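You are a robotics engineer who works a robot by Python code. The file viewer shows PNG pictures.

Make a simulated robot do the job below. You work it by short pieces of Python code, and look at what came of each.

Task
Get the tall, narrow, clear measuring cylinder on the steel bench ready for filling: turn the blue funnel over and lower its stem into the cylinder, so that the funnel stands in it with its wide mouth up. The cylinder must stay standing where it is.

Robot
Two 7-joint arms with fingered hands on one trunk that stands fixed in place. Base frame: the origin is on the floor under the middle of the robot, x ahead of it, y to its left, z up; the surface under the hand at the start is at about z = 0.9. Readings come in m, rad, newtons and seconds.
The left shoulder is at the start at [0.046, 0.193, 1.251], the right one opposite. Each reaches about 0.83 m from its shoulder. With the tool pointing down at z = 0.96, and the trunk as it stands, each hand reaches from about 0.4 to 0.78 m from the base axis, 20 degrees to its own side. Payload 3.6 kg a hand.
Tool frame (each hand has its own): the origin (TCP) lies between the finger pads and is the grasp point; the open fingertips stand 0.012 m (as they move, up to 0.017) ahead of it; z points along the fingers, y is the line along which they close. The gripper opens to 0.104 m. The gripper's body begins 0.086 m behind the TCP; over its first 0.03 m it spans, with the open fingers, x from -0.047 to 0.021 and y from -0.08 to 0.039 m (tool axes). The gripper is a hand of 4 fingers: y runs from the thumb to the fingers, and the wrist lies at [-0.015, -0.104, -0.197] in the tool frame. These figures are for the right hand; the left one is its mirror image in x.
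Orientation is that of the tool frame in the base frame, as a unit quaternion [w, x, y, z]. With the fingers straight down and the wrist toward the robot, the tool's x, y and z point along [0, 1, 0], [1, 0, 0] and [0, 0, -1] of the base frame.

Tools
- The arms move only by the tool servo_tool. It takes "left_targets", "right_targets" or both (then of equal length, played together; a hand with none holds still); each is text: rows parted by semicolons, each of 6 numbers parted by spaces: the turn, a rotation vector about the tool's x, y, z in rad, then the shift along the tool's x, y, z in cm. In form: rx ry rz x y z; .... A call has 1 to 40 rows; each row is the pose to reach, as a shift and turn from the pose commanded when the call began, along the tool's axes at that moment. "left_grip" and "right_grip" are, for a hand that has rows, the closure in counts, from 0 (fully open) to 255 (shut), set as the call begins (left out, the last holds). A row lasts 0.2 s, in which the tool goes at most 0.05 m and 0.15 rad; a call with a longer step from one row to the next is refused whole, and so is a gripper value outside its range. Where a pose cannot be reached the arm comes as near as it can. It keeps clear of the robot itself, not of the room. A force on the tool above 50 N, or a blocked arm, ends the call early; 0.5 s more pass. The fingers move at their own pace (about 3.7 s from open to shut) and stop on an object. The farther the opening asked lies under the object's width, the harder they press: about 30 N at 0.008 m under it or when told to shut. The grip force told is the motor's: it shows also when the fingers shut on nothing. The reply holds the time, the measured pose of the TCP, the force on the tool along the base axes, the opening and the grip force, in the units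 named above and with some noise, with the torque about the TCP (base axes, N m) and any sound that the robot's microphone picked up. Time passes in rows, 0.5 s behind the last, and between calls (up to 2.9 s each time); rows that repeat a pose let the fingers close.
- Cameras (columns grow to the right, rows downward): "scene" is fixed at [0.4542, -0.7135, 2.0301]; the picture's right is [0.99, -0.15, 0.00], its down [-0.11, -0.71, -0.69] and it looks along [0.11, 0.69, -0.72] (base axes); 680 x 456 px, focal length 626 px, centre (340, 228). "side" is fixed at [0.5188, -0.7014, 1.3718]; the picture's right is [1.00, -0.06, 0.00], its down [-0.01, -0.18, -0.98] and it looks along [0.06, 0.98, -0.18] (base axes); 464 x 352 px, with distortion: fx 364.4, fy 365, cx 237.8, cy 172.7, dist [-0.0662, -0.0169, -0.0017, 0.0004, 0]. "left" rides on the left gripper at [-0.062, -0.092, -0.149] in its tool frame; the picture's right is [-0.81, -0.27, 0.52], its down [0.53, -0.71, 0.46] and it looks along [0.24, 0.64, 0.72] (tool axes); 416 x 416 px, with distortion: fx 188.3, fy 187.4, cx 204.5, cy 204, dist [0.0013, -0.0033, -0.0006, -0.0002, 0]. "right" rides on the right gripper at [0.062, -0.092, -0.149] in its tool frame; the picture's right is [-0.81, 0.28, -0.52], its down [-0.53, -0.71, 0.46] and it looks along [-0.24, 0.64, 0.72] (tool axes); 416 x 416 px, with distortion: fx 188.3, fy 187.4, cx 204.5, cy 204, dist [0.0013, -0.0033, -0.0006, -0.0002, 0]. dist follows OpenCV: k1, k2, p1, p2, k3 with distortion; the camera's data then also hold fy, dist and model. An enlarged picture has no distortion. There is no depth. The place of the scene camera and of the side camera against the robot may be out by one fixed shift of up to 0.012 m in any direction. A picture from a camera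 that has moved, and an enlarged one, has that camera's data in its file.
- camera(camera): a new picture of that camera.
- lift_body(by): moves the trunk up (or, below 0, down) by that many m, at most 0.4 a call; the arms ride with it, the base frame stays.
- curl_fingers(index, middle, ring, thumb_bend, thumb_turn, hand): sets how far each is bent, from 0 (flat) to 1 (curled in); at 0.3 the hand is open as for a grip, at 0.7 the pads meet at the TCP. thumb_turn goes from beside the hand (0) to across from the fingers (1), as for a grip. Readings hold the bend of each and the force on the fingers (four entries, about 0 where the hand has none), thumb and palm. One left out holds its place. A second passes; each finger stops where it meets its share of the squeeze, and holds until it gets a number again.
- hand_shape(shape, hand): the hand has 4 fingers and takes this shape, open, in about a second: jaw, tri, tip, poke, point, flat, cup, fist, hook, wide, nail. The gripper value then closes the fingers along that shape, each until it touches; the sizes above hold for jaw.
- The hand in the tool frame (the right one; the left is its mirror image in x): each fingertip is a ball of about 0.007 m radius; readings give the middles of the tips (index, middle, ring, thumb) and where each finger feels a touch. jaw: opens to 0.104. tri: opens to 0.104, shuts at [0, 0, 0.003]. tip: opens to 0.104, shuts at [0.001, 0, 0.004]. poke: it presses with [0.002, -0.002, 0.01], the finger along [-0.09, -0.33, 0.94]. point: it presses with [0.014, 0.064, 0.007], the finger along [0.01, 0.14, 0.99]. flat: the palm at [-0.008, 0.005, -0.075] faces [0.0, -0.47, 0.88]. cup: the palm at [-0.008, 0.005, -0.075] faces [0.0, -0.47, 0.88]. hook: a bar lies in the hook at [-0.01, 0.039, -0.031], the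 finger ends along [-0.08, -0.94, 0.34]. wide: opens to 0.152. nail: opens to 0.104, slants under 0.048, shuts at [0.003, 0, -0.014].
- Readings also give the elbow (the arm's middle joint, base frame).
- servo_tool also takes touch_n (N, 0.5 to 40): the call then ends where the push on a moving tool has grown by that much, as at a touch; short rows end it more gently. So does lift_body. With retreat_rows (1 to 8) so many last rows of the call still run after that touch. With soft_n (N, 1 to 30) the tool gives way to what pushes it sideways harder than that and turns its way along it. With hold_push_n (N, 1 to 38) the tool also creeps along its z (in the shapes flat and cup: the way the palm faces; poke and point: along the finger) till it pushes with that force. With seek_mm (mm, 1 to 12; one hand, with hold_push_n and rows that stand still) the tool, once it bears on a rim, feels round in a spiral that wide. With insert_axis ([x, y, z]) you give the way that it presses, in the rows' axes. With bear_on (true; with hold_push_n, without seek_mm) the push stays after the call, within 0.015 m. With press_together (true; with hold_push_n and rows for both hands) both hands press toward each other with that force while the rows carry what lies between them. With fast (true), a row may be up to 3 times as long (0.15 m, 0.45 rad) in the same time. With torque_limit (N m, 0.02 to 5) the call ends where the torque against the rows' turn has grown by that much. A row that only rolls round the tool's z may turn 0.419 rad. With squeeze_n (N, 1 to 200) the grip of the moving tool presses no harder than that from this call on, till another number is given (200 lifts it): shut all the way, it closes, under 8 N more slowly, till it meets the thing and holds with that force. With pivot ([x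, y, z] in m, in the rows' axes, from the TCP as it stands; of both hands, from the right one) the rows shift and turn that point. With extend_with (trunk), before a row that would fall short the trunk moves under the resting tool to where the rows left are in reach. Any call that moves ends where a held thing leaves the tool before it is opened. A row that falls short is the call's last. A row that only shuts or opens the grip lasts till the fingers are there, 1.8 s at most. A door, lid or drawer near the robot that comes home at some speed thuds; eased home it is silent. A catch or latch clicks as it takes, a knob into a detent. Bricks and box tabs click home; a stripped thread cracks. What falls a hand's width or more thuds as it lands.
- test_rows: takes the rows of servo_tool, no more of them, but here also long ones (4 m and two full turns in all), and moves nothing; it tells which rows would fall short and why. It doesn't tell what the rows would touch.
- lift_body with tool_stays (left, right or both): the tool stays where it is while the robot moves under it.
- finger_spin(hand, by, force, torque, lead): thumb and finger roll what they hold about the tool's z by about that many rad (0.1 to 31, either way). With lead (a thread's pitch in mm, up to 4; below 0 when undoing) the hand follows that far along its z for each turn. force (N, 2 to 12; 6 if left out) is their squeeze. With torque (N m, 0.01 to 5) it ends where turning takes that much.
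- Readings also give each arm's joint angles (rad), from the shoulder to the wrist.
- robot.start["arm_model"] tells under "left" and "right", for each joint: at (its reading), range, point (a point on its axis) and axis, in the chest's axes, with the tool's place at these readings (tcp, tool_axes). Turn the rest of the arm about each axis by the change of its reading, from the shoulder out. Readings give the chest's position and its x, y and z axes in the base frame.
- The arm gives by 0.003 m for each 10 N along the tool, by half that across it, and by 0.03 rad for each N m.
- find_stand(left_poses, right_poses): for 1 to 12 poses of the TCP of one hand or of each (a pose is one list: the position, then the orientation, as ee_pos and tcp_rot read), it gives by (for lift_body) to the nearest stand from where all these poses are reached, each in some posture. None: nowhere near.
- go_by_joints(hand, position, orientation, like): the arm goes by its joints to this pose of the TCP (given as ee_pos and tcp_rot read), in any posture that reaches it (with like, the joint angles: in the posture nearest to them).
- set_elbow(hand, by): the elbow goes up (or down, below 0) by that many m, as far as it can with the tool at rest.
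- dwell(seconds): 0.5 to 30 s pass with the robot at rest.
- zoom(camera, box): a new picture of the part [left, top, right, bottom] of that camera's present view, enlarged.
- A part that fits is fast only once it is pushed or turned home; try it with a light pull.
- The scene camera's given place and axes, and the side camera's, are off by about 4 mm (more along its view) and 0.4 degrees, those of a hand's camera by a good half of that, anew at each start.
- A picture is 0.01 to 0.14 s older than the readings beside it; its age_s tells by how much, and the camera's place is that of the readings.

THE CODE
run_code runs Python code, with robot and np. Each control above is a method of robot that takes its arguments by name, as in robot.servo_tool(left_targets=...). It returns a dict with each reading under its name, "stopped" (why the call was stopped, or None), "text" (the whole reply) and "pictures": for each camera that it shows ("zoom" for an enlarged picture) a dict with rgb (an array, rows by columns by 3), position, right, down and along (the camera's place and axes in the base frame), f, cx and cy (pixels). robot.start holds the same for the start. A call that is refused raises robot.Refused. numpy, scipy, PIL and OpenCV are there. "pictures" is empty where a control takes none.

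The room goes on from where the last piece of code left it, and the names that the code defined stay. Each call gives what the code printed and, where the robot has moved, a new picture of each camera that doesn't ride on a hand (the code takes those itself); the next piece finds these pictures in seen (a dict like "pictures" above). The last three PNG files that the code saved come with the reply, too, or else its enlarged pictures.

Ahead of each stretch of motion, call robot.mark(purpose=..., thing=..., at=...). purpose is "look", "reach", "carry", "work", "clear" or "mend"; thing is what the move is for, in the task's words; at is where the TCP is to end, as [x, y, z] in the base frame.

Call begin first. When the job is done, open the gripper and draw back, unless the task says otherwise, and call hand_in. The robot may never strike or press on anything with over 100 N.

Request:
begin()

```text
The code runs in /workdir/runs/start0.
t: 0.0
left_ee_pos: [0.4475, 0.2744, 1.3707]
left_tcp_rot: [0.0, 0.707, 0.707, 0.0]
left_wrist_force: [-0.8, 0.2, 0.0]
left_moment: [0.01, 0.02, -0.03]
left_width: 0.1037
left_gripper_force: 0.0
left_shape: jaw
left_bend: [0.3, 0.3, 0.3, 0.3, 0.97]
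left_finger forces: [0.0, 0.0, 0.0, 0.1, 0.1, 0.0]
left_fingertips: [[-0.006, 0.0583, 0.0028], [0.0112, 0.0596, 0.0037], [0.0276, 0.0596, 0.0001], [0.0, -0.0589, 0.0025]]
left_joint angles: [0.082, 2.232, 0.864, 1.676, 1.95, -1.393, 0.59]
left_elbow: [0.1155, 0.4251, 1.4479]
right_ee_pos: [0.407, -0.105, 1.4259]
right_tcp_rot: [-0.001, 0.707, 0.707, 0.001]
right_wrist_force: [0.1, 0.8, -0.1]
right_moment: [0.0, 0.0, 0.0]
right_width: 0.1039
right_gripper_force: 0.1
right_shape: jaw
right_bend: [0.3, 0.3, 0.3, 0.3, 0.97]
right_finger forces: [0.0, 0.1, 0.1, 0.0, 0.0, 0.0]
right_fingertips: [[0.0058, 0.0584, 0.0037], [-0.0105, 0.0593, 0.0042], [-0.028, 0.0596, -0.0004], [0.0003, -0.0592, 0.002]]
right_joint angles: [2.581, 0.553, -1.143, 1.611, -1.527, 2.011, -2.068]
right_elbow: [0.257, -0.335, 1.437]
trunk travel left (down, up): [-0.477, 0.06]
chest position: [0.0272, -0.0001, 1.2572]
chest axes: [[0.943, 0.0, -0.3328], [0.0, 1.0, 0.0], [0.3328, 0.0, 0.943]]
at 0 s; pictures: scene, side
```

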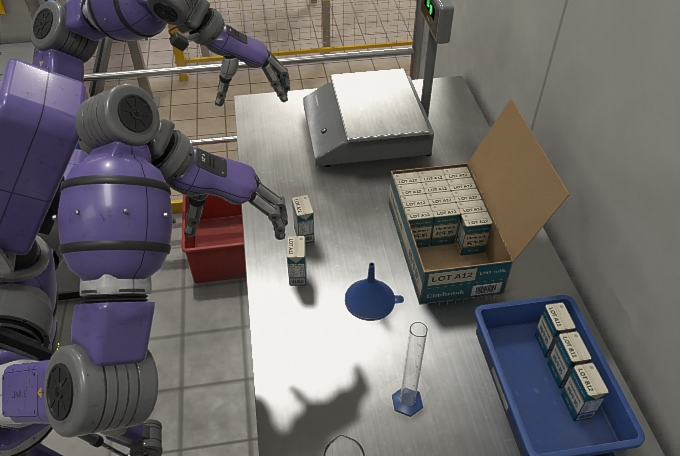

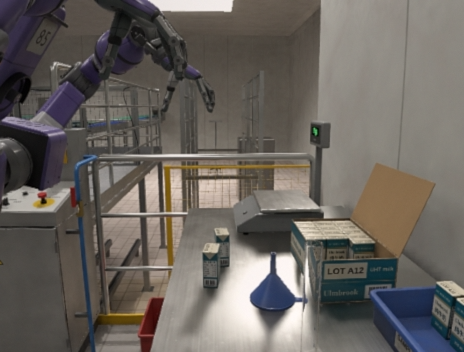

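```python
print(robot.start.keys())
print(robot.start['arm_model'])
for k,v in robot.start['pictures'].items():
    print(k,{a:b for a,b in v.items() if a!='rgb'})
from PIL import Image
Z={}
def zz(name,cam,box):
    r=robot.zoom(camera=cam,box=box)
    p=r['pictures']['zoom']; Z[name]=p
    Image.fromarray(p['rgb']).save(name+'.png')
    print(name,p['rgb'].shape,{a:b for a,b in p.items() if a!='rgb'})
    return p
zz('f_sc','scene',[325,245,425,335])
zz('c_sc','scene',[350,310,470,430])
zz('f_si','side',[235,240,315,320])
```

```text
dict_keys(['stopped', 'text', 't', 'left_ee_pos', 'left_tcp_rot', 'left_wrist_force', 'left_moment', 'left_width', 'left_gripper_force', 'left_shape', 'left_bend', 'left_finger forces', 'left_fingertips', 'left_joint angles', 'left_elbow', 'right_ee_pos', 'right_tcp_rot', 'right_wrist_force', 'right_moment', 'right_width', 'right_gripper_force', 'right_shape', 'right_bend', 'right_finger forces', 'right_fingertips', 'right_joint angles', 'right_elbow', 'trunk travel left (down, up)', 'chest position', 'chest axes', 'pictures', 'arm_model'])
{'left': {'at': [0.0829, 2.23158, 0.86376, 1.67534, 1.94883, -1.39312, 0.5894], 'range': [[-1.15192, 2.96706], [-0.40143, 2.56563], [-2.56563, 2.56563], [0.03491, 2.51327], [-2.86234, 2.86234], [-2.00713, 2.00713], [-3.00197, 3.00197]], 'point': [[0.02, 0.1246, 0.0], [0.02, 0.1926, 0.0], [0.0152, 0.2665, 0.0572], [0.0216, 0.4253, 0.2098], [0.0772, 0.3965, 0.2834], [0.1946, 0.2894, 0.3979], [0.2405, 0.2895, 0.3675]], 'axis': [[0.0, -1.0, 0.0], [0.9966, 0.0, 0.0828], [0.0508, -0.7895, -0.6116], [0.8001, 0.3987, -0.4482], [-0.5997, 0.5464, -0.5846], [-0.3064, -0.8317, -0.4631], [-0.8336, -0.0004, 0.5523]], 'slides': [False, False, False, False, False, False, False], 'tcp': [0.3589, 0.2745, 0.2468], 'tool_axes':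 [[-0.0007, 1.0, -0.0003], [0.9428, 0.0008, 0.3333], [0.3333, -0.0001, -0.9428]]}, 'right': {'at': [2.58134, 0.55397, -1.14319, 1.61094, -1.52716, 2.00992, -2.06804], 'range': [[-1.15192, 2.96706], [-0.40143, 2.56563], [-2.56563, 2.56563], [0.03491, 2.51327], [-2.86234, 2.86234], [-2.00713, 2.00713], [-3.00197, 3.00197]], 'point': [[0.02, -0.1246, 0.0], [0.02, -0.1926, 0.0], [0.0623, -0.2418, 0.0674], [0.1582, -0.3342, 0.243], [0.1606, -0.2754, 0.3197], [0.1381, -0.1198, 0.4365], [0.1839, -0.1198, 0.4061]], 'axis': [[0.0, -1.0, 0.0], [0.8471, 0.0, -0.5314], [0.4519, -0.526, 0.7205], [-0.8868, -0.3526, 0.2988], [-0.1149, 0.7944, 0.5965], [-0.4859, 0.4788, -0.7312], [0.8331, 0.0006, -0.5531]], 'slides': [False, False, False, False, False, False, False], 'tcp': [0.3022, -0.1046, 0.2853], 'tool_axes': [[0.0006, 1.0, 0.0021], [0.9431, -0.0013, 0.3324], [0.3324, 0.0018, -0.9431]]}}
scene {'position': array([ 0.4542, -0.7135,  2.0301]), 'right': array([ 0.9882, -0.1532,  0.    ]), 'down': array([-0.1104, -0.7119, -0.6936]), 'along': array([ 0.1063,  0.6854, -0.7204]), 'f': 626.4, 'cx': 340.0, 'cy': 228.0, 'age_s': 0.081}
right {'position': array([ 0.3143, -0.0438,  1.5742]), 'right': array([ 0.2736, -0.8116,  0.5162]), 'down': array([-0.713 , -0.5313, -0.4575]), 'along': array([ 0.6455, -0.2429, -0.7241]), 'f': 188.3, 'cx': 204.5, 'cy': 204.0, 'fy': 187.4, 'dist': array([ 0.0013, -0.0033, -0.0006, -0.0002,  0.    ]), 'model': 'radial', 'age_s': 0.072}
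left {'position': array([0.3562, 0.2127, 1.52  ]), 'right': array([-0.2736, -0.8103, -0.5181]), 'down': array([-0.7133,  0.5324, -0.4559]), 'along': array([ 0.6453,  0.2448, -0.7236]), 'f': 188.3, 'cx': 204.5, 'cy': 204.0, 'fy': 187.4, 'dist': array([ 0.0013, -0.0033, -0.0006, -0.0002,  0.    ]), 'model': 'radial', 'age_s': 0.076}
side {'position': array([ 0.5188, -0.7014,  1.3718]), 'right': array([ 0.9982, -0.0591,  0.    ]), 'down': array([-0.0105, -0.1765, -0.9842]), 'along': array([ 0.0582,  0.9825, -0.1768]), 'f': 364.4, 'cx': 237.8, 'cy': 172.7, 'fy': 365.0, 'dist': array([-0.0662, -0.0169, -0.0017,  0.0004,  0.    ]), 'model': 'radial', 'age_s': 0.092}
f_sc (456, 680, 3) {'position': array([ 0.4542, -0.7135,  2.0301]), 'right': array([ 0.9882, -0.1532,  0.    ]), 'down': array([-0.1104, -0.7119, -0.6936]), 'along': array([ 0.1063,  0.6854, -0.7204]), 'f': 3173.9, 'cx': 162.7, 'cy': -86.1, 'age_s': 0.081}
c_sc (456, 680, 3) {'position': array([ 0.4542, -0.7135,  2.0301]), 'right': array([ 0.9882, -0.1532,  0.    ]), 'down': array([-0.1104, -0.7119, -0.6936]), 'along': array([ 0.1063,  0.6854, -0.7204]), 'f': 2380.4, 'cx': 74.0, 'cy': -311.6, 'age_s': 0.081}
f_si (354, 464, 3) {'position': array([ 0.5188, -0.7014,  1.3718]), 'right': array([ 0.9982, -0.0591,  0.    ]), 'down': array([-0.0105, -0.1765, -0.9842]), 'along': array([ 0.0582,  0.9825, -0.1768]), 'f': 1570.5, 'cx': 68.9, 'cy': -290.7, 'age_s': 0.092}
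at 0 s; pictures: f_sc.png, c_sc.png, f_si.png
```

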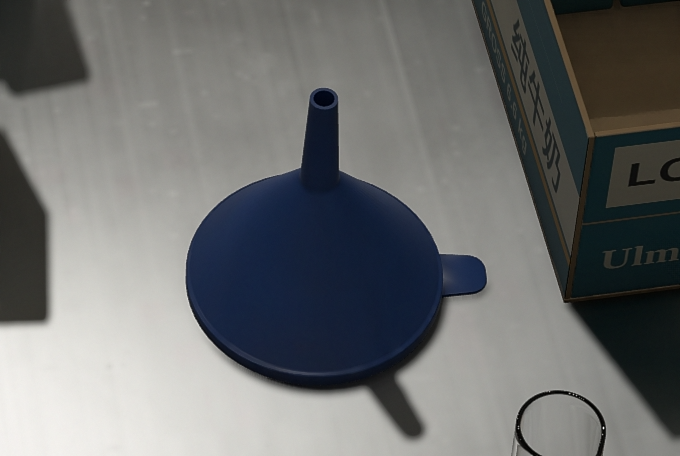

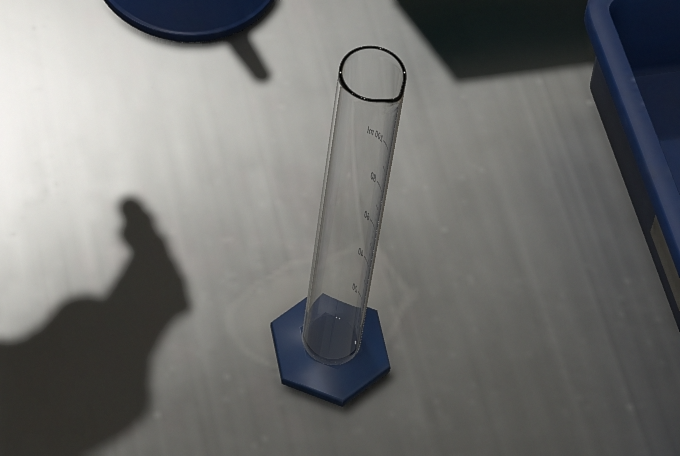

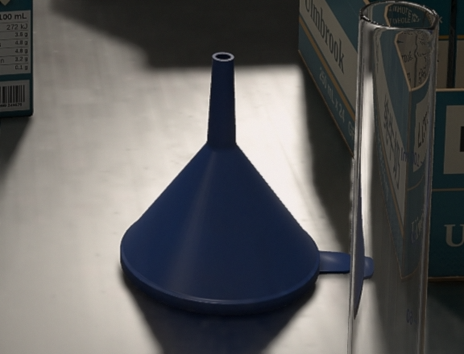

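```python
zz('c_si','side',[265,230,345,352])
r=robot.camera(camera='right'); Z['r0']=r['pictures']['right']; Image.fromarray(Z['r0']['rgb']).resize((832,832)).save('r0.png')
zz('low','scene',[240,330,480,456])
```

```text
c_si (354, 464, 3) {'position': array([ 0.5188, -0.7014,  1.3718]), 'right': array([ 0.9982, -0.0591,  0.    ]), 'down': array([-0.0105, -0.1765, -0.9842]), 'along': array([ 0.0582,  0.9825, -0.1768]), 'f': 1019.4, 'cx': 39.9, 'cy': -160.6, 'age_s': 0.092}
low (456, 680, 3) {'position': array([ 0.4542, -0.7135,  2.0301]), 'right': array([ 0.9882, -0.1532,  0.    ]), 'down': array([-0.1104, -0.7119, -0.6936]), 'along': array([ 0.1063,  0.6854, -0.7204]), 'f': 1774.9, 'cx': 283.3, 'cy': -190.0, 'age_s': 0.081}
at 0 s; pictures: c_si.png, r0.png, low.png
```

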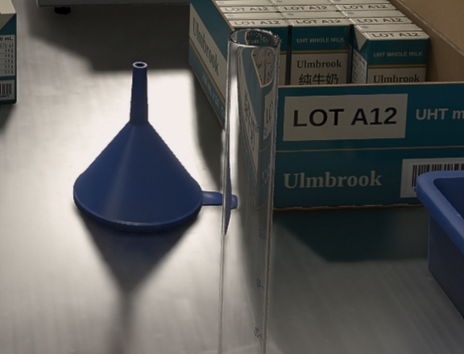

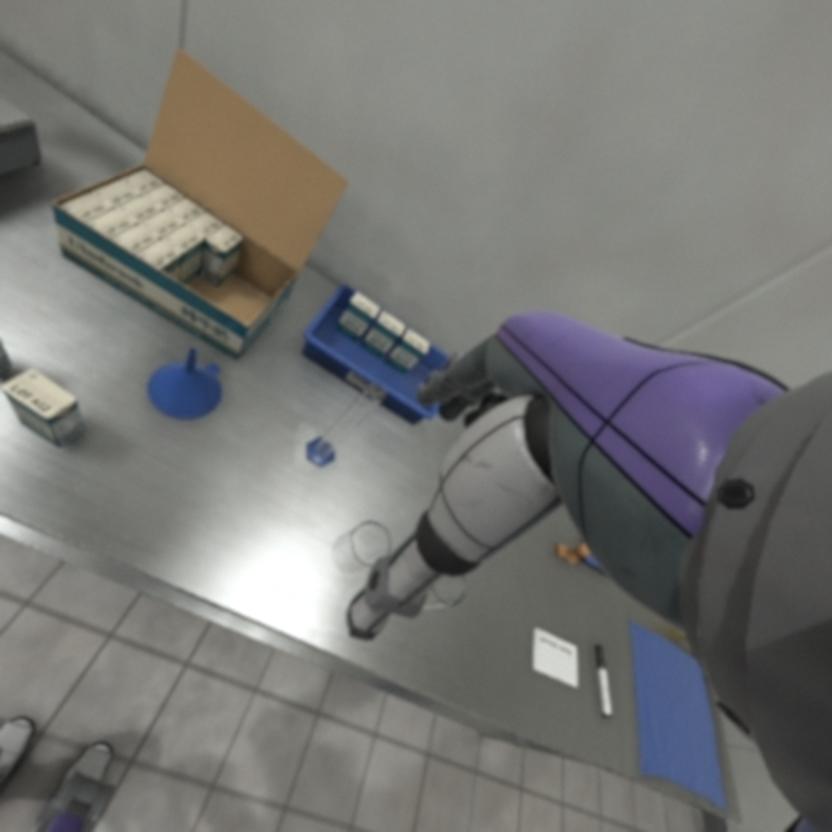

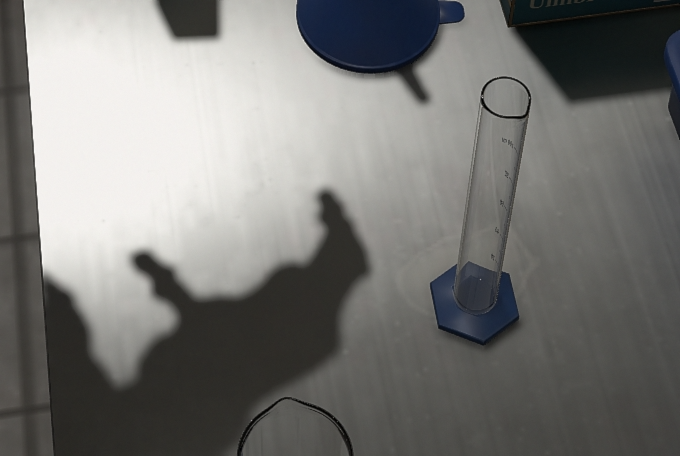

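```python
def ray(p,u,v):
    import cv2
    if 'dist' in p:
        K=np.array([[p['f'],0,p['cx']],[0,p.get('fy',p['f']),p['cy']],[0,0,1]])
        x,y=cv2.undistortPoints(np.array([[[u,v]]],float),K,np.array(p['dist']))[0,0]
    else:
        x=(u-p['cx'])/p['f']; y=(v-p['cy'])/p.get('fy',p['f'])
    d=p['along']+x*p['right']+y*p['down']
    return np.array(p['position']),d/np.linalg.norm(d)
def tri(*rays):
    A=np.zeros((3,3));b=np.zeros(3)
    for o,d in rays:
        M=np.eye(3)-np.outer(d,d);A+=M;b+=M@o
    X=np.linalg.solve(A,b)
    return X,[float(np.linalg.norm(np.cross(X-o,d))) for o,d in rays]
def onz(r,z):
    o,d=r; return o+d*(z-o[2])/d[2]
def proj(p,X):
    d=np.array(X)-p['position']
    z=d@p['along']; x=d@p['right']/z;y=d@p['down']/z
    if 'dist' in p:
        k1,k2,p1,p2,k3=p['dist'];r2=x*x+y*y;s=1+k1*r2+k2*r2*r2+k3*r2**3
        x,y=x*s+2*p1*x*y+p2*(r2+2*x*x),y*s+p1*(r2+2*y*y)+2*p2*x*y
    return np.array([p['cx']+p['f']*x,p['cy']+p.get('fy',p['f'])*y]).T
np.set_printoptions(precision=4,suppress=True)
print('stem tip',tri(ray(Z['f_sc'],323.5,98),ray(Z['f_si'],223,56)))
print('cyl top',tri(ray(Z['c_sc'],372.5,73),ray(Z['c_si'],253,38)))
print('tab tip',tri(ray(Z['f_sc'],487,274),ray(Z['f_si'],373,266)))
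zz('r1','right',[60,160,200,250])
zz('r2','right',[150,240,250,320])
r=robot.camera(camera='left'); Z['l0']=r['pictures']['left']; Image.fromarray(Z['l0']['rgb']).resize((832,832)).save('l0.png')
```

```text
stem tip (array([0.6539, 0.1292, 1.0227]), [0.0011143133811286573, 0.0011143133811287005])
cyl top (array([ 0.6803, -0.1283,  1.1461]), [0.0006187630855506251, 0.0006187630855505547])
tab tip (array([0.7367, 0.1212, 0.8962]), [0.006225982839572551, 0.006225982839572406])
r1 (416, 416, 3) {'position': array([ 0.3143, -0.0438,  1.5742]), 'right': array([ 0.2736, -0.8116,  0.5162]), 'down': array([-0.713 , -0.5313, -0.4575]), 'along': array([ 0.6455, -0.2429, -0.7241]), 'f': 559.1, 'cx': 429.2, 'cy': 204.8, 'age_s': 0.072}
r2 (416, 416, 3) {'position': array([ 0.3143, -0.0438,  1.5742]), 'right': array([ 0.2736, -0.8116,  0.5162]), 'down': array([-0.713 , -0.5313, -0.4575]), 'along': array([ 0.6455, -0.2429, -0.7241]), 'f': 783.1, 'cx': 226.5, 'cy': -110.0, 'age_s': 0.072}
at 0 s; pictures: r1.png, r2.png, l0.png
```

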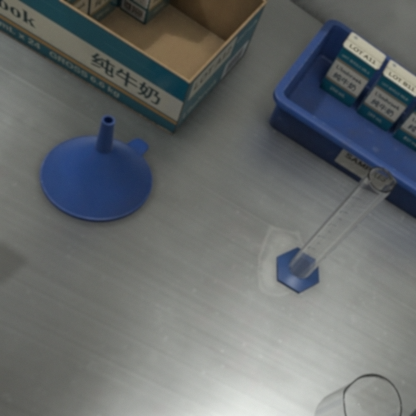

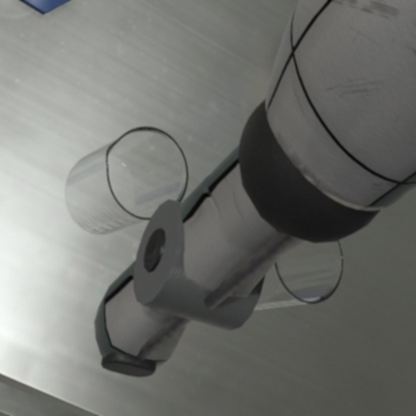

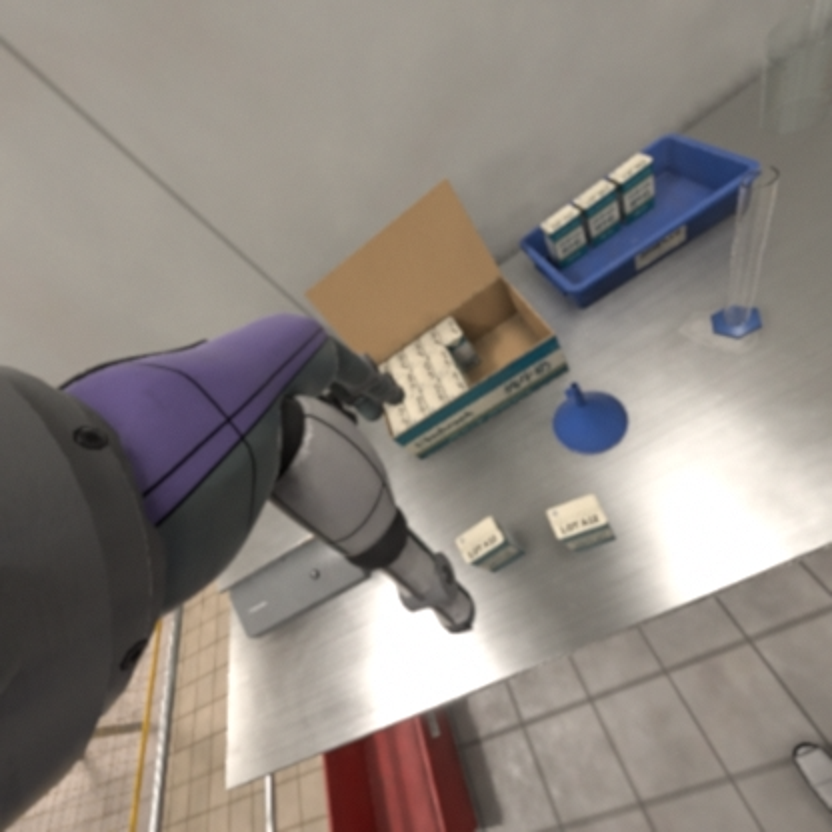

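```python
zz('rf','right',[68,165,118,215])
zz('rc','right',[145,180,205,240])
zz('lf','left',[270,185,320,235])
zz('lc','left',[325,75,425,175])
Image.fromarray(np.hstack([Z['rf']['rgb'],Z['rc']['rgb']])).resize((1664,832),Image.BICUBIC).save('a.png')
Image.fromarray(np.hstack([Z['lf']['rgb'],Z['lc']['rgb']])).resize((1664,832),Image.BICUBIC).save('b.png')
```

```text
rf (416, 416, 3) {'position': array([ 0.3143, -0.0438,  1.5742]), 'right': array([ 0.2736, -0.8116,  0.5162]), 'down': array([-0.713 , -0.5313, -0.4575]), 'along': array([ 0.6455, -0.2429, -0.7241]), 'f': 1558.4, 'cx': 1130.1, 'cy': 323.9, 'age_s': 0.072}
rc (416, 416, 3) {'position': array([ 0.3143, -0.0438,  1.5742]), 'right': array([ 0.2736, -0.8116,  0.5162]), 'down': array([-0.713 , -0.5313, -0.4575]), 'along': array([ 0.6455, -0.2429, -0.7241]), 'f': 1299.4, 'cx': 411.3, 'cy': 166.1, 'age_s': 0.072}
lf (416, 416, 3) {'position': array([0.3562, 0.2127, 1.52  ]), 'right': array([-0.2736, -0.8103, -0.5181]), 'down': array([-0.7133,  0.5324, -0.4559]), 'along': array([ 0.6453,  0.2448, -0.7236]), 'f': 1555.8, 'cx': -539.9, 'cy': 157.8, 'age_s': 0.076}
Traceback (most recent call last):
  File "code4", line 4, in <module>
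    zz('lc','left',[325,75,425,175])
    ~~^^^^^^^^^^^^^^^^^^^^^^^^^^^^^^
  File "code1", line 8, in zz
    r=robot.zoom(camera=cam,box=box)
Refused: 425 is not a number from 0 to 416
at 0 s; pictures: rf.png, rc.png, lf.png
```

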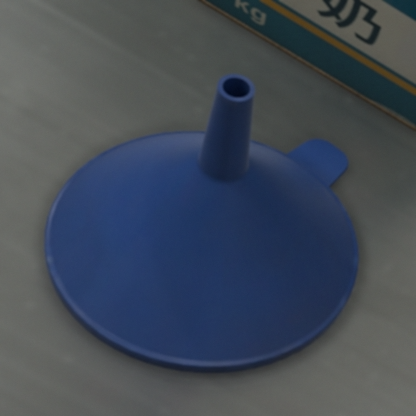

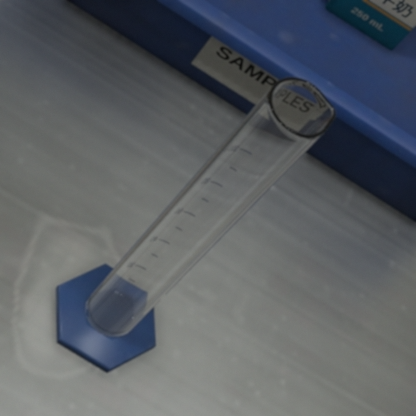

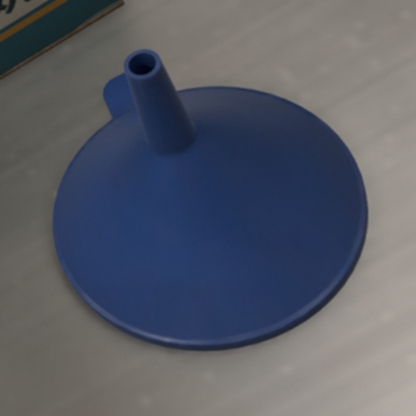

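```python
zz('lc','left',[315,75,415,175])
rs=[ray(Z['f_sc'],323.5,98),ray(Z['f_si'],223,56),ray(Z['rf'],236.5,87.5),ray(Z['lf'],142.5,63.5)]
print('tip all',tri(*rs)); print('tip hands',tri(*rs[2:]))
rc=[ray(Z['c_sc'],372.5,73),ray(Z['c_si'],253,38),ray(Z['rc'],300,108)]
print('cyl',tri(*rc))
print('cyl base',tri(ray(Z['c_sc'],331,347),ray(Z['rc'],106,316)))
for z in (0.89,0.9,0.91):
    print(z,onz(ray(Z['c_sc'],331,347),z),onz(ray(Z['rc'],106,316),z))
```

```text
lc (416, 416, 3) {'position': array([0.3562, 0.2127, 1.52  ]), 'right': array([-0.2736, -0.8103, -0.5181]), 'down': array([-0.7133,  0.5324, -0.4559]), 'along': array([ 0.6453,  0.2448, -0.7236]), 'f': 770.8, 'cx': -452.3, 'cy': 534.1, 'age_s': 0.076}
tip all (array([0.6577, 0.1331, 1.0221]), [0.005073270157999384, 0.0022343942250099558, 0.002979025897765599, 0.005221266152555745])
tip hands (array([0.6663, 0.1346, 1.0149]), [0.0007908226337551463, 0.0007908226337552524])
cyl (array([ 0.6815, -0.1291,  1.1484]), [0.00225378367008674, 0.0020580447173210153, 0.003934971337645615])
cyl base (array([ 0.6821, -0.1297,  0.9057]), [0.0034697228344497664, 0.003469722834449842])
0.89 [ 0.6822 -0.1238  0.89  ] [ 0.6944 -0.1303  0.89  ]
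0.9 [ 0.6802 -0.1289  0.9   ] [ 0.6888 -0.129   0.9   ]
0.91 [ 0.6782 -0.1341  0.91  ] [ 0.6833 -0.1277  0.91  ]
at 0 s; pictures: lc.png
```

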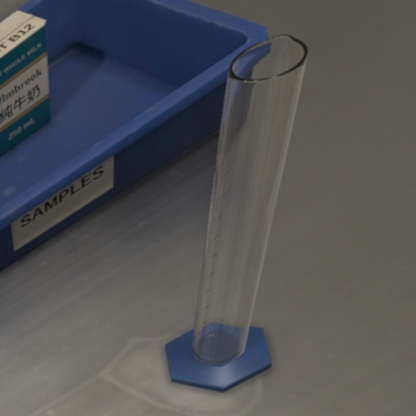

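```python
zz('h_si','side',[85,0,235,125])
zz('h_sc','scene',[150,120,320,260])
zz('milk','scene',[255,185,355,295])
```

```text
h_si (354, 464, 3) {'position': array([ 0.5188, -0.7014,  1.3718]), 'right': array([ 0.9982, -0.0591,  0.    ]), 'down': array([-0.0105, -0.1765, -0.9842]), 'along': array([ 0.0582,  0.9825, -0.1768]), 'f': 995.1, 'cx': 450.9, 'cy': 484.4, 'age_s': 0.092}
h_sc (456, 680, 3) {'position': array([ 0.4542, -0.7135,  2.0301]), 'right': array([ 0.9882, -0.1532,  0.    ]), 'down': array([-0.1104, -0.7119, -0.6936]), 'along': array([ 0.1063,  0.6854, -0.7204]), 'f': 2040.4, 'cx': 682.0, 'cy': 351.8, 'age_s': 0.081}
milk (456, 680, 3) {'position': array([ 0.4542, -0.7135,  2.0301]), 'right': array([ 0.9882, -0.1532,  0.    ]), 'down': array([-0.1104, -0.7119, -0.6936]), 'along': array([ 0.1063,  0.6854, -0.7204]), 'f': 2596.8, 'cx': 485.1, 'cy': 178.3, 'age_s': 0.081}
at 0 s; pictures: h_si.png, h_sc.png, milk.png
```

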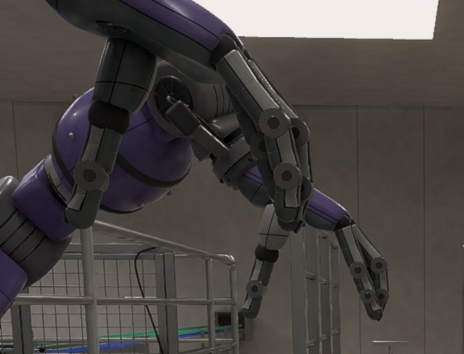

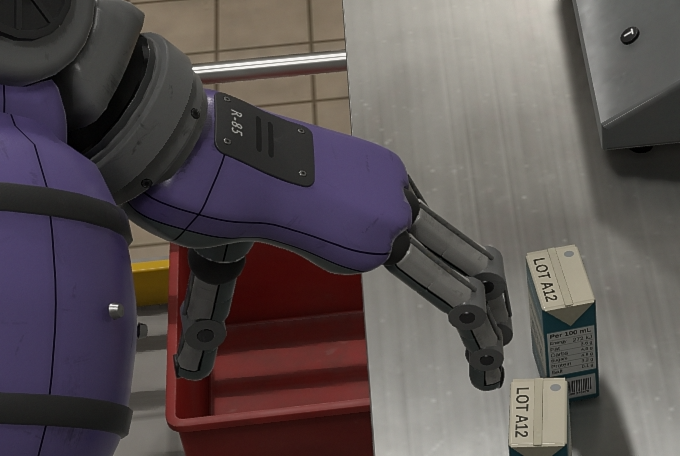

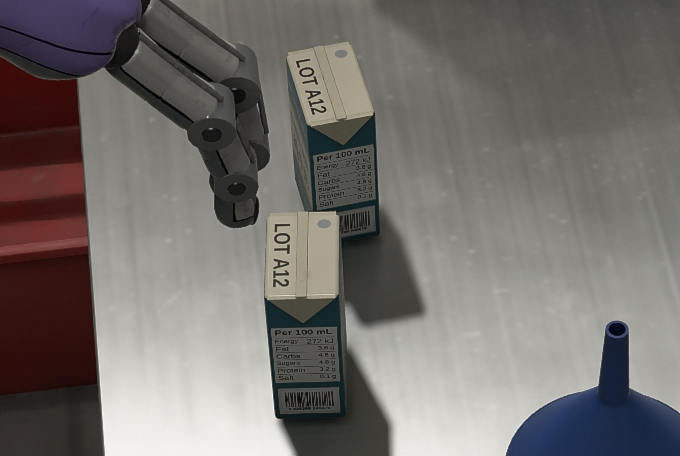

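```python
from scipy.spatial.transform import Rotation as Rot
from scipy.optimize import least_squares
def adj(p,e):
    q=dict(p); Rm=Rot.from_rotvec(e[3:]).as_matrix()
    q['position']=p['position']+e[:3]
    for k in('right','down','along'): q[k]=Rm@p[k]
    return q
# unknown: funnel x,y,ztip,zneck ; cyl x,y,ztop,zbase
obs=[('f_sc',0,'tip',323.5,98),('f_si',1,'tip',223,56),('rf',2,'tip',236.5,87.5),('lf',3,'tip',142.5,63.5),
('f_sc',0,'rim',314.5,274),('f_si',1,'rim',220,250),('rf',2,'rim',202,248),('lf',3,'rim',210,215),
('c_sc',0,'top',372.5,73),('c_si',1,'top',253,38),('rc',2,'top',300,108),('lc',3,'top',268,59),
('c_sc',0,'base',331,347),('rc',2,'base',106,316),('lc',3,'base',218,354)]
def pts(x): return dict(tip=[x[0],x[1],x[2]],rim=[x[0],x[1],x[3]],top=[x[4],x[5],x[6]],base=[x[4],x[5],x[7]])
def res(x):
    P=pts(x);E=x[8:32].reshape(4,6).copy();sh=x[32:35];r=[]
    for n,c,k,u,v in obs:
        e=E[c].copy()
        if c<2:e[:3]+=sh
        r+=list((proj(adj(Z[n],e),P[k])-[u,v])/(1.0 if k=='tip' else 2))
    for c in range(4):
        s=1 if c<2 else .6
        r+=list(E[c,:3]/(0.0025*s))+list(E[c,3:]/(np.radians(.25)*s))
    r+=list(sh/0.005)+[(x[3]-x[7])/0.002]
    return np.array(r)
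x0=np.r_[.66,.133,1.02,.906,.68,-.13,1.146,.906,np.zeros(27)]
s=least_squares(res,x0,x_scale=0.001);print(s.x[:8],s.cost,np.sqrt(np.diag(np.linalg.inv(s.jac.T@s.jac)))[:8]);print(s.x[8:32].reshape(4,6),s.x[32:])
for n,uv,z in [('milk',(277,417),.9),('milk',(346,416),.9),('milk',(379,236),.9),('f_sc',(565,301),.9),('low',(25,0),.9),('low',(53,455),.9),('milk',(266,299),1.005),('milk',(339,298),1.005),('milk',(267,212),1.005),('r2',(100,195),.9),('r2',(147,173),1.0),('r2',(308,265),1.0),('low',(295,455),1.0)]:
    print(n,uv,onz(ray(Z[n],*uv),z))
AM=robot.start['arm_model']['right']
def fk(q,cp,cR,full=False):
    T=np.eye(4);J=[]
    for i in range(7):
        a=np.array(AM['axis'][i]);a=a/np.linalg.norm(a);p=np.array(AM['point'][i])
        J.append(cp+cR@(T[:3,:3]@p+T[:3,3]))
        Ri=Rot.from_rotvec(a*(q[i]-AM['at'][i])).as_matrix()
        Ti=np.eye(4);Ti[:3,:3]=Ri;Ti[:3,3]=p-Ri@p;T=T@Ti
    P=cp+cR@(T[:3,:3]@np.array(AM['tcp'])+T[:3,3]);Rm=cR@T[:3,:3]@np.array(AM['tool_axes']).T
    return (P,Rm,np.array(J)) if full else (P,Rm)
st=robot.start
cp=np.array(st['chest position']);cR=np.array(st['chest axes']).T
print(fk(st['right_joint angles'],cp,cR,True))
```

```text
[ 0.662   0.1342  1.0223  0.9011  0.6886 -0.127   1.1474  0.9016] 12.972402128919379 [0.0026 0.0015 0.0038 0.0044 0.0025 0.0019 0.0027 0.0041]
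[[ 0.0009 -0.      0.0004  0.0026 -0.0007 -0.0009]
 [ 0.0004 -0.0008  0.0004 -0.0008  0.0007  0.0002]
 [ 0.0004  0.0014 -0.0003  0.0003 -0.0014  0.0003]
 [-0.0009 -0.0011 -0.      0.0007 -0.0011 -0.0014]] [ 0.0054 -0.0032  0.0035]
milk (277, 417) [0.4786 0.1977 0.9   ]
milk (346, 416) [0.5166 0.1925 0.9   ]
milk (379, 236) [0.5517 0.3245 0.9   ]
f_sc (565, 301) [0.7604 0.0996 0.9   ]
low (25, 0) [0.384  0.1846 0.9   ]
low (53, 455) [ 0.3821 -0.1945  0.9   ]
milk (266, 299) [0.4784 0.1926 1.005 ]
milk (339, 298) [0.5163 0.1874 1.005 ]
milk (267, 212) [0.4849 0.2549 1.005 ]
r2 (100, 195) [ 0.5356 -0.2618  0.9   ]
r2 (147, 173) [ 0.5338 -0.2587  1.    ]
r2 (308, 265) [ 0.529  -0.4194  1.    ]
low (295, 455) [ 0.5312 -0.2626  1.    ]
(array([ 0.407 , -0.1045,  1.4255]), array([[ 0.0009,  1.    , -0.0013],
       [ 1.    , -0.0009,  0.0006],
       [ 0.0005, -0.0013, -1.    ]]), array([[ 0.0461, -0.1247,  1.2505],
       [ 0.0461, -0.1927,  1.2505],
       [ 0.1084, -0.2418,  1.3   ],
       [ 0.2574, -0.334 ,  1.4337],
       [ 0.2852, -0.2752,  1.5052],
       [ 0.3027, -0.1195,  1.6228],
       [ 0.3357, -0.1195,  1.5788]]))
at 0 s; pictures: none, as the robot has not moved
```

```python
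robot.mark(purpose='reach',thing='blue funnel',at=[0.662,0.134,0.983])
r=robot.hand_shape(shape='tip',hand='right');print(r['text']);last=r
zz('h_si','side',[85,0,235,125])
zz('h_sc','scene',[150,120,320,260])
zz('lcam','scene',[140,0,300,110])
```

```text
t: 0.9
left_ee_pos: [0.4475, 0.2744, 1.3707]
left_tcp_rot: [0.0, 0.707, 0.707, 0.0]
left_wrist_force: [0.9, 0.5, -0.3]
left_moment: [0.02, -0.01, -0.01]
left_width: 0.1037
left_gripper_force: 0.0
left_shape: jaw
left_bend: [0.3, 0.3, 0.3, 0.3, 0.97]
left_finger forces: [0.1, 0.1, 0.0, 0.0, 0.1, 0.0]
left_fingertips: [[-0.006, 0.0583, 0.0028], [0.0112, 0.0596, 0.0037], [0.0276, 0.0596, 0.0001], [0.0, -0.0589, 0.0025]]
left_joint angles: [0.082, 2.232, 0.864, 1.676, 1.95, -1.393, 0.59]
left_elbow: [0.1155, 0.4251, 1.4479]
right_ee_pos: [0.4069, -0.105, 1.426]
right_tcp_rot: [-0.001, 0.707, 0.707, 0.001]
right_wrist_force: [-0.3, -0.3, -0.6]
right_moment: [0.01, 0.03, -0.02]
right_width: 0.0986
right_gripper_force: 0.1
right_shape: tip
right_bend: [0.31, 0.9, 0.92, 0.3, 0.97]
right_finger forces: [0.0, 0.0, 0.0, 0.0, 0.0, 0.0]
right_fingertips: [[0.0, 0.0583, 0.0023], [-0.0094, -0.0045, -0.0419], [-0.0252, -0.007, -0.0497], [0.0003, -0.0592, 0.002]]
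right_joint angles: [2.581, 0.553, -1.143, 1.611, -1.527, 2.011, -2.068]
right_elbow: [0.257, -0.335, 1.437]
trunk travel left (down, up): [-0.477, 0.06]
chest position: [0.0271, -0.0001, 1.2572]
chest axes: [[0.943, 0.0, -0.3328], [0.0, 1.0, 0.0], [0.3328, 0.0, 0.943]]
h_si (354, 464, 3) {'position': array([ 0.5188, -0.7014,  1.3718]), 'right': array([ 0.9982, -0.0591,  0.    ]), 'down': array([-0.0105, -0.1765, -0.9842]), 'along': array([ 0.0582,  0.9825, -0.1768]), 'f': 995.1, 'cx': 450.9, 'cy': 484.4, 'age_s': 0.094}
h_sc (456, 680, 3) {'position': array([ 0.4542, -0.7135,  2.0301]), 'right': array([ 0.9882, -0.1532,  0.    ]), 'down': array([-0.1104, -0.7119, -0.6936]), 'along': array([ 0.1063,  0.6854, -0.7204]), 'f': 2040.4, 'cx': 682.0, 'cy': 351.8, 'age_s': 0.084}
lcam (456, 680, 3) {'position': array([ 0.4542, -0.7135,  2.0301]), 'right': array([ 0.9882, -0.1532,  0.    ]), 'down': array([-0.1104, -0.7119, -0.6936]), 'along': array([ 0.1063,  0.6854, -0.7204]), 'f': 2596.8, 'cx': 837.5, 'cy': 945.2, 'age_s': 0.084}
at 1 s; pictures: scene, side, h_si.png, h_sc.png, lcam.png
```

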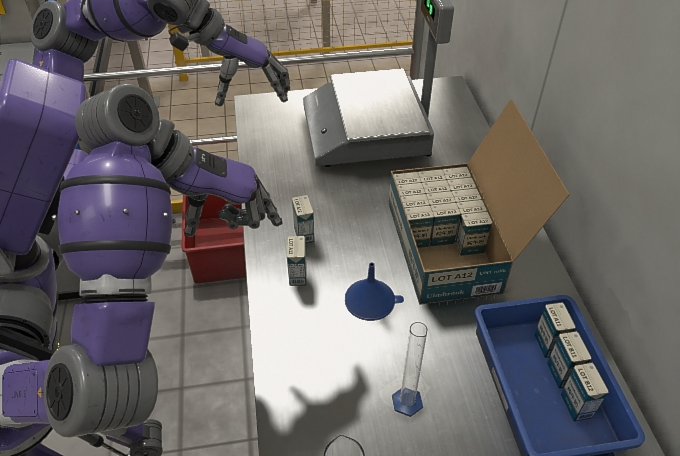

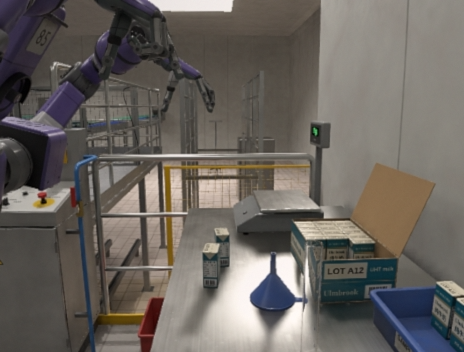

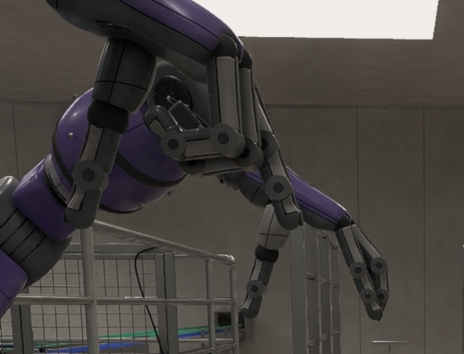

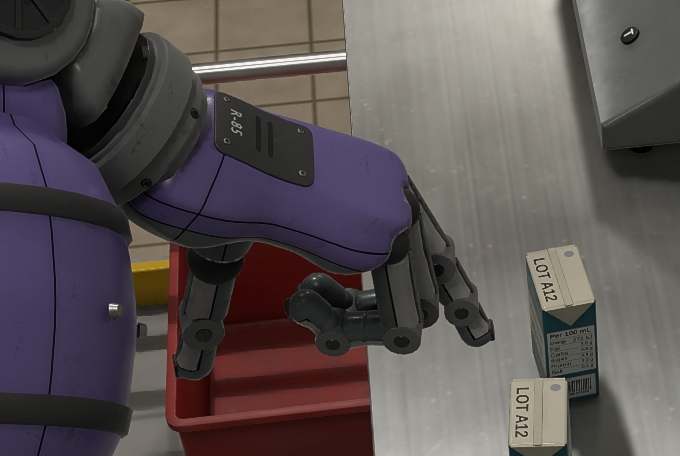

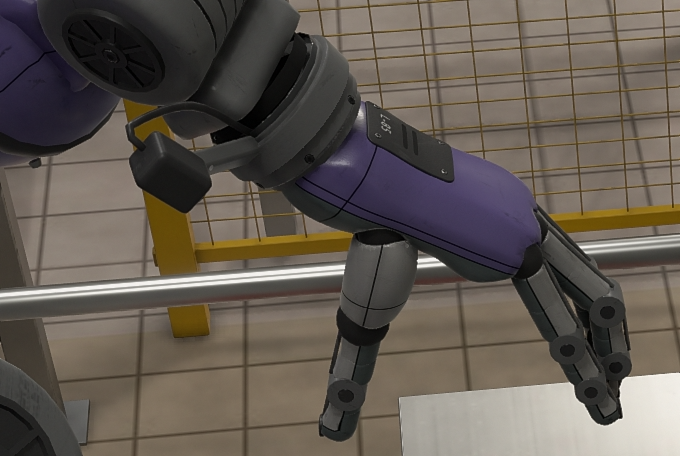

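```python
def big(names,fn,k=2):
    ims=[Z[n]['rgb'] for n in names];h=max(i.shape[0] for i in ims)
    im=np.hstack([np.pad(i,((0,h-i.shape[0]),(0,0),(0,0))) for i in ims]).astype(float)
    im=(255*(im/255)**0.7).astype(np.uint8)
    Image.fromarray(im).resize((im.shape[1]*k,im.shape[0]*k),Image.BICUBIC).save(fn)
def zq(name,cam,box):
    Z[name]=robot.zoom(camera=cam,box=[int(round(b)) for b in box])['pictures']['zoom'];return Z[name]
zq('h1','side',[90,10,200,90]);big(['h1'],'a.png',3)
zq('h2','scene',[200,170,295,240]);big(['h2'],'b.png')
zq('f2','side',[243,250,303,312]);big(['f2'],'c.png',3)
def Rq(q): return Rot.from_quat([q[1],q[2],q[3],q[0]]).as_matrix()
def qR(Rm):
    q=Rot.from_matrix(Rm).as_quat();return [q[3],q[0],q[1],q[2]]
P=np.array(last['right_ee_pos']);Rm=Rq(last['right_tcp_rot'])
for t in last['right_fingertips']:
    X=P+Rm@np.array(t);print(proj(Z['h1'],X)*3,proj(Z['h2'],X)*2)
```

```text
[1166.5639  846.4788] [1099.1826  623.7796]
[640.6685 469.9221] [444.9499 445.9372]
[589.0443 379.4806] [414.1596 502.7947]
[238.1668 839.3641] [-37.6116 743.3879]
at 1 s; pictures: a.png, b.png, c.png
```

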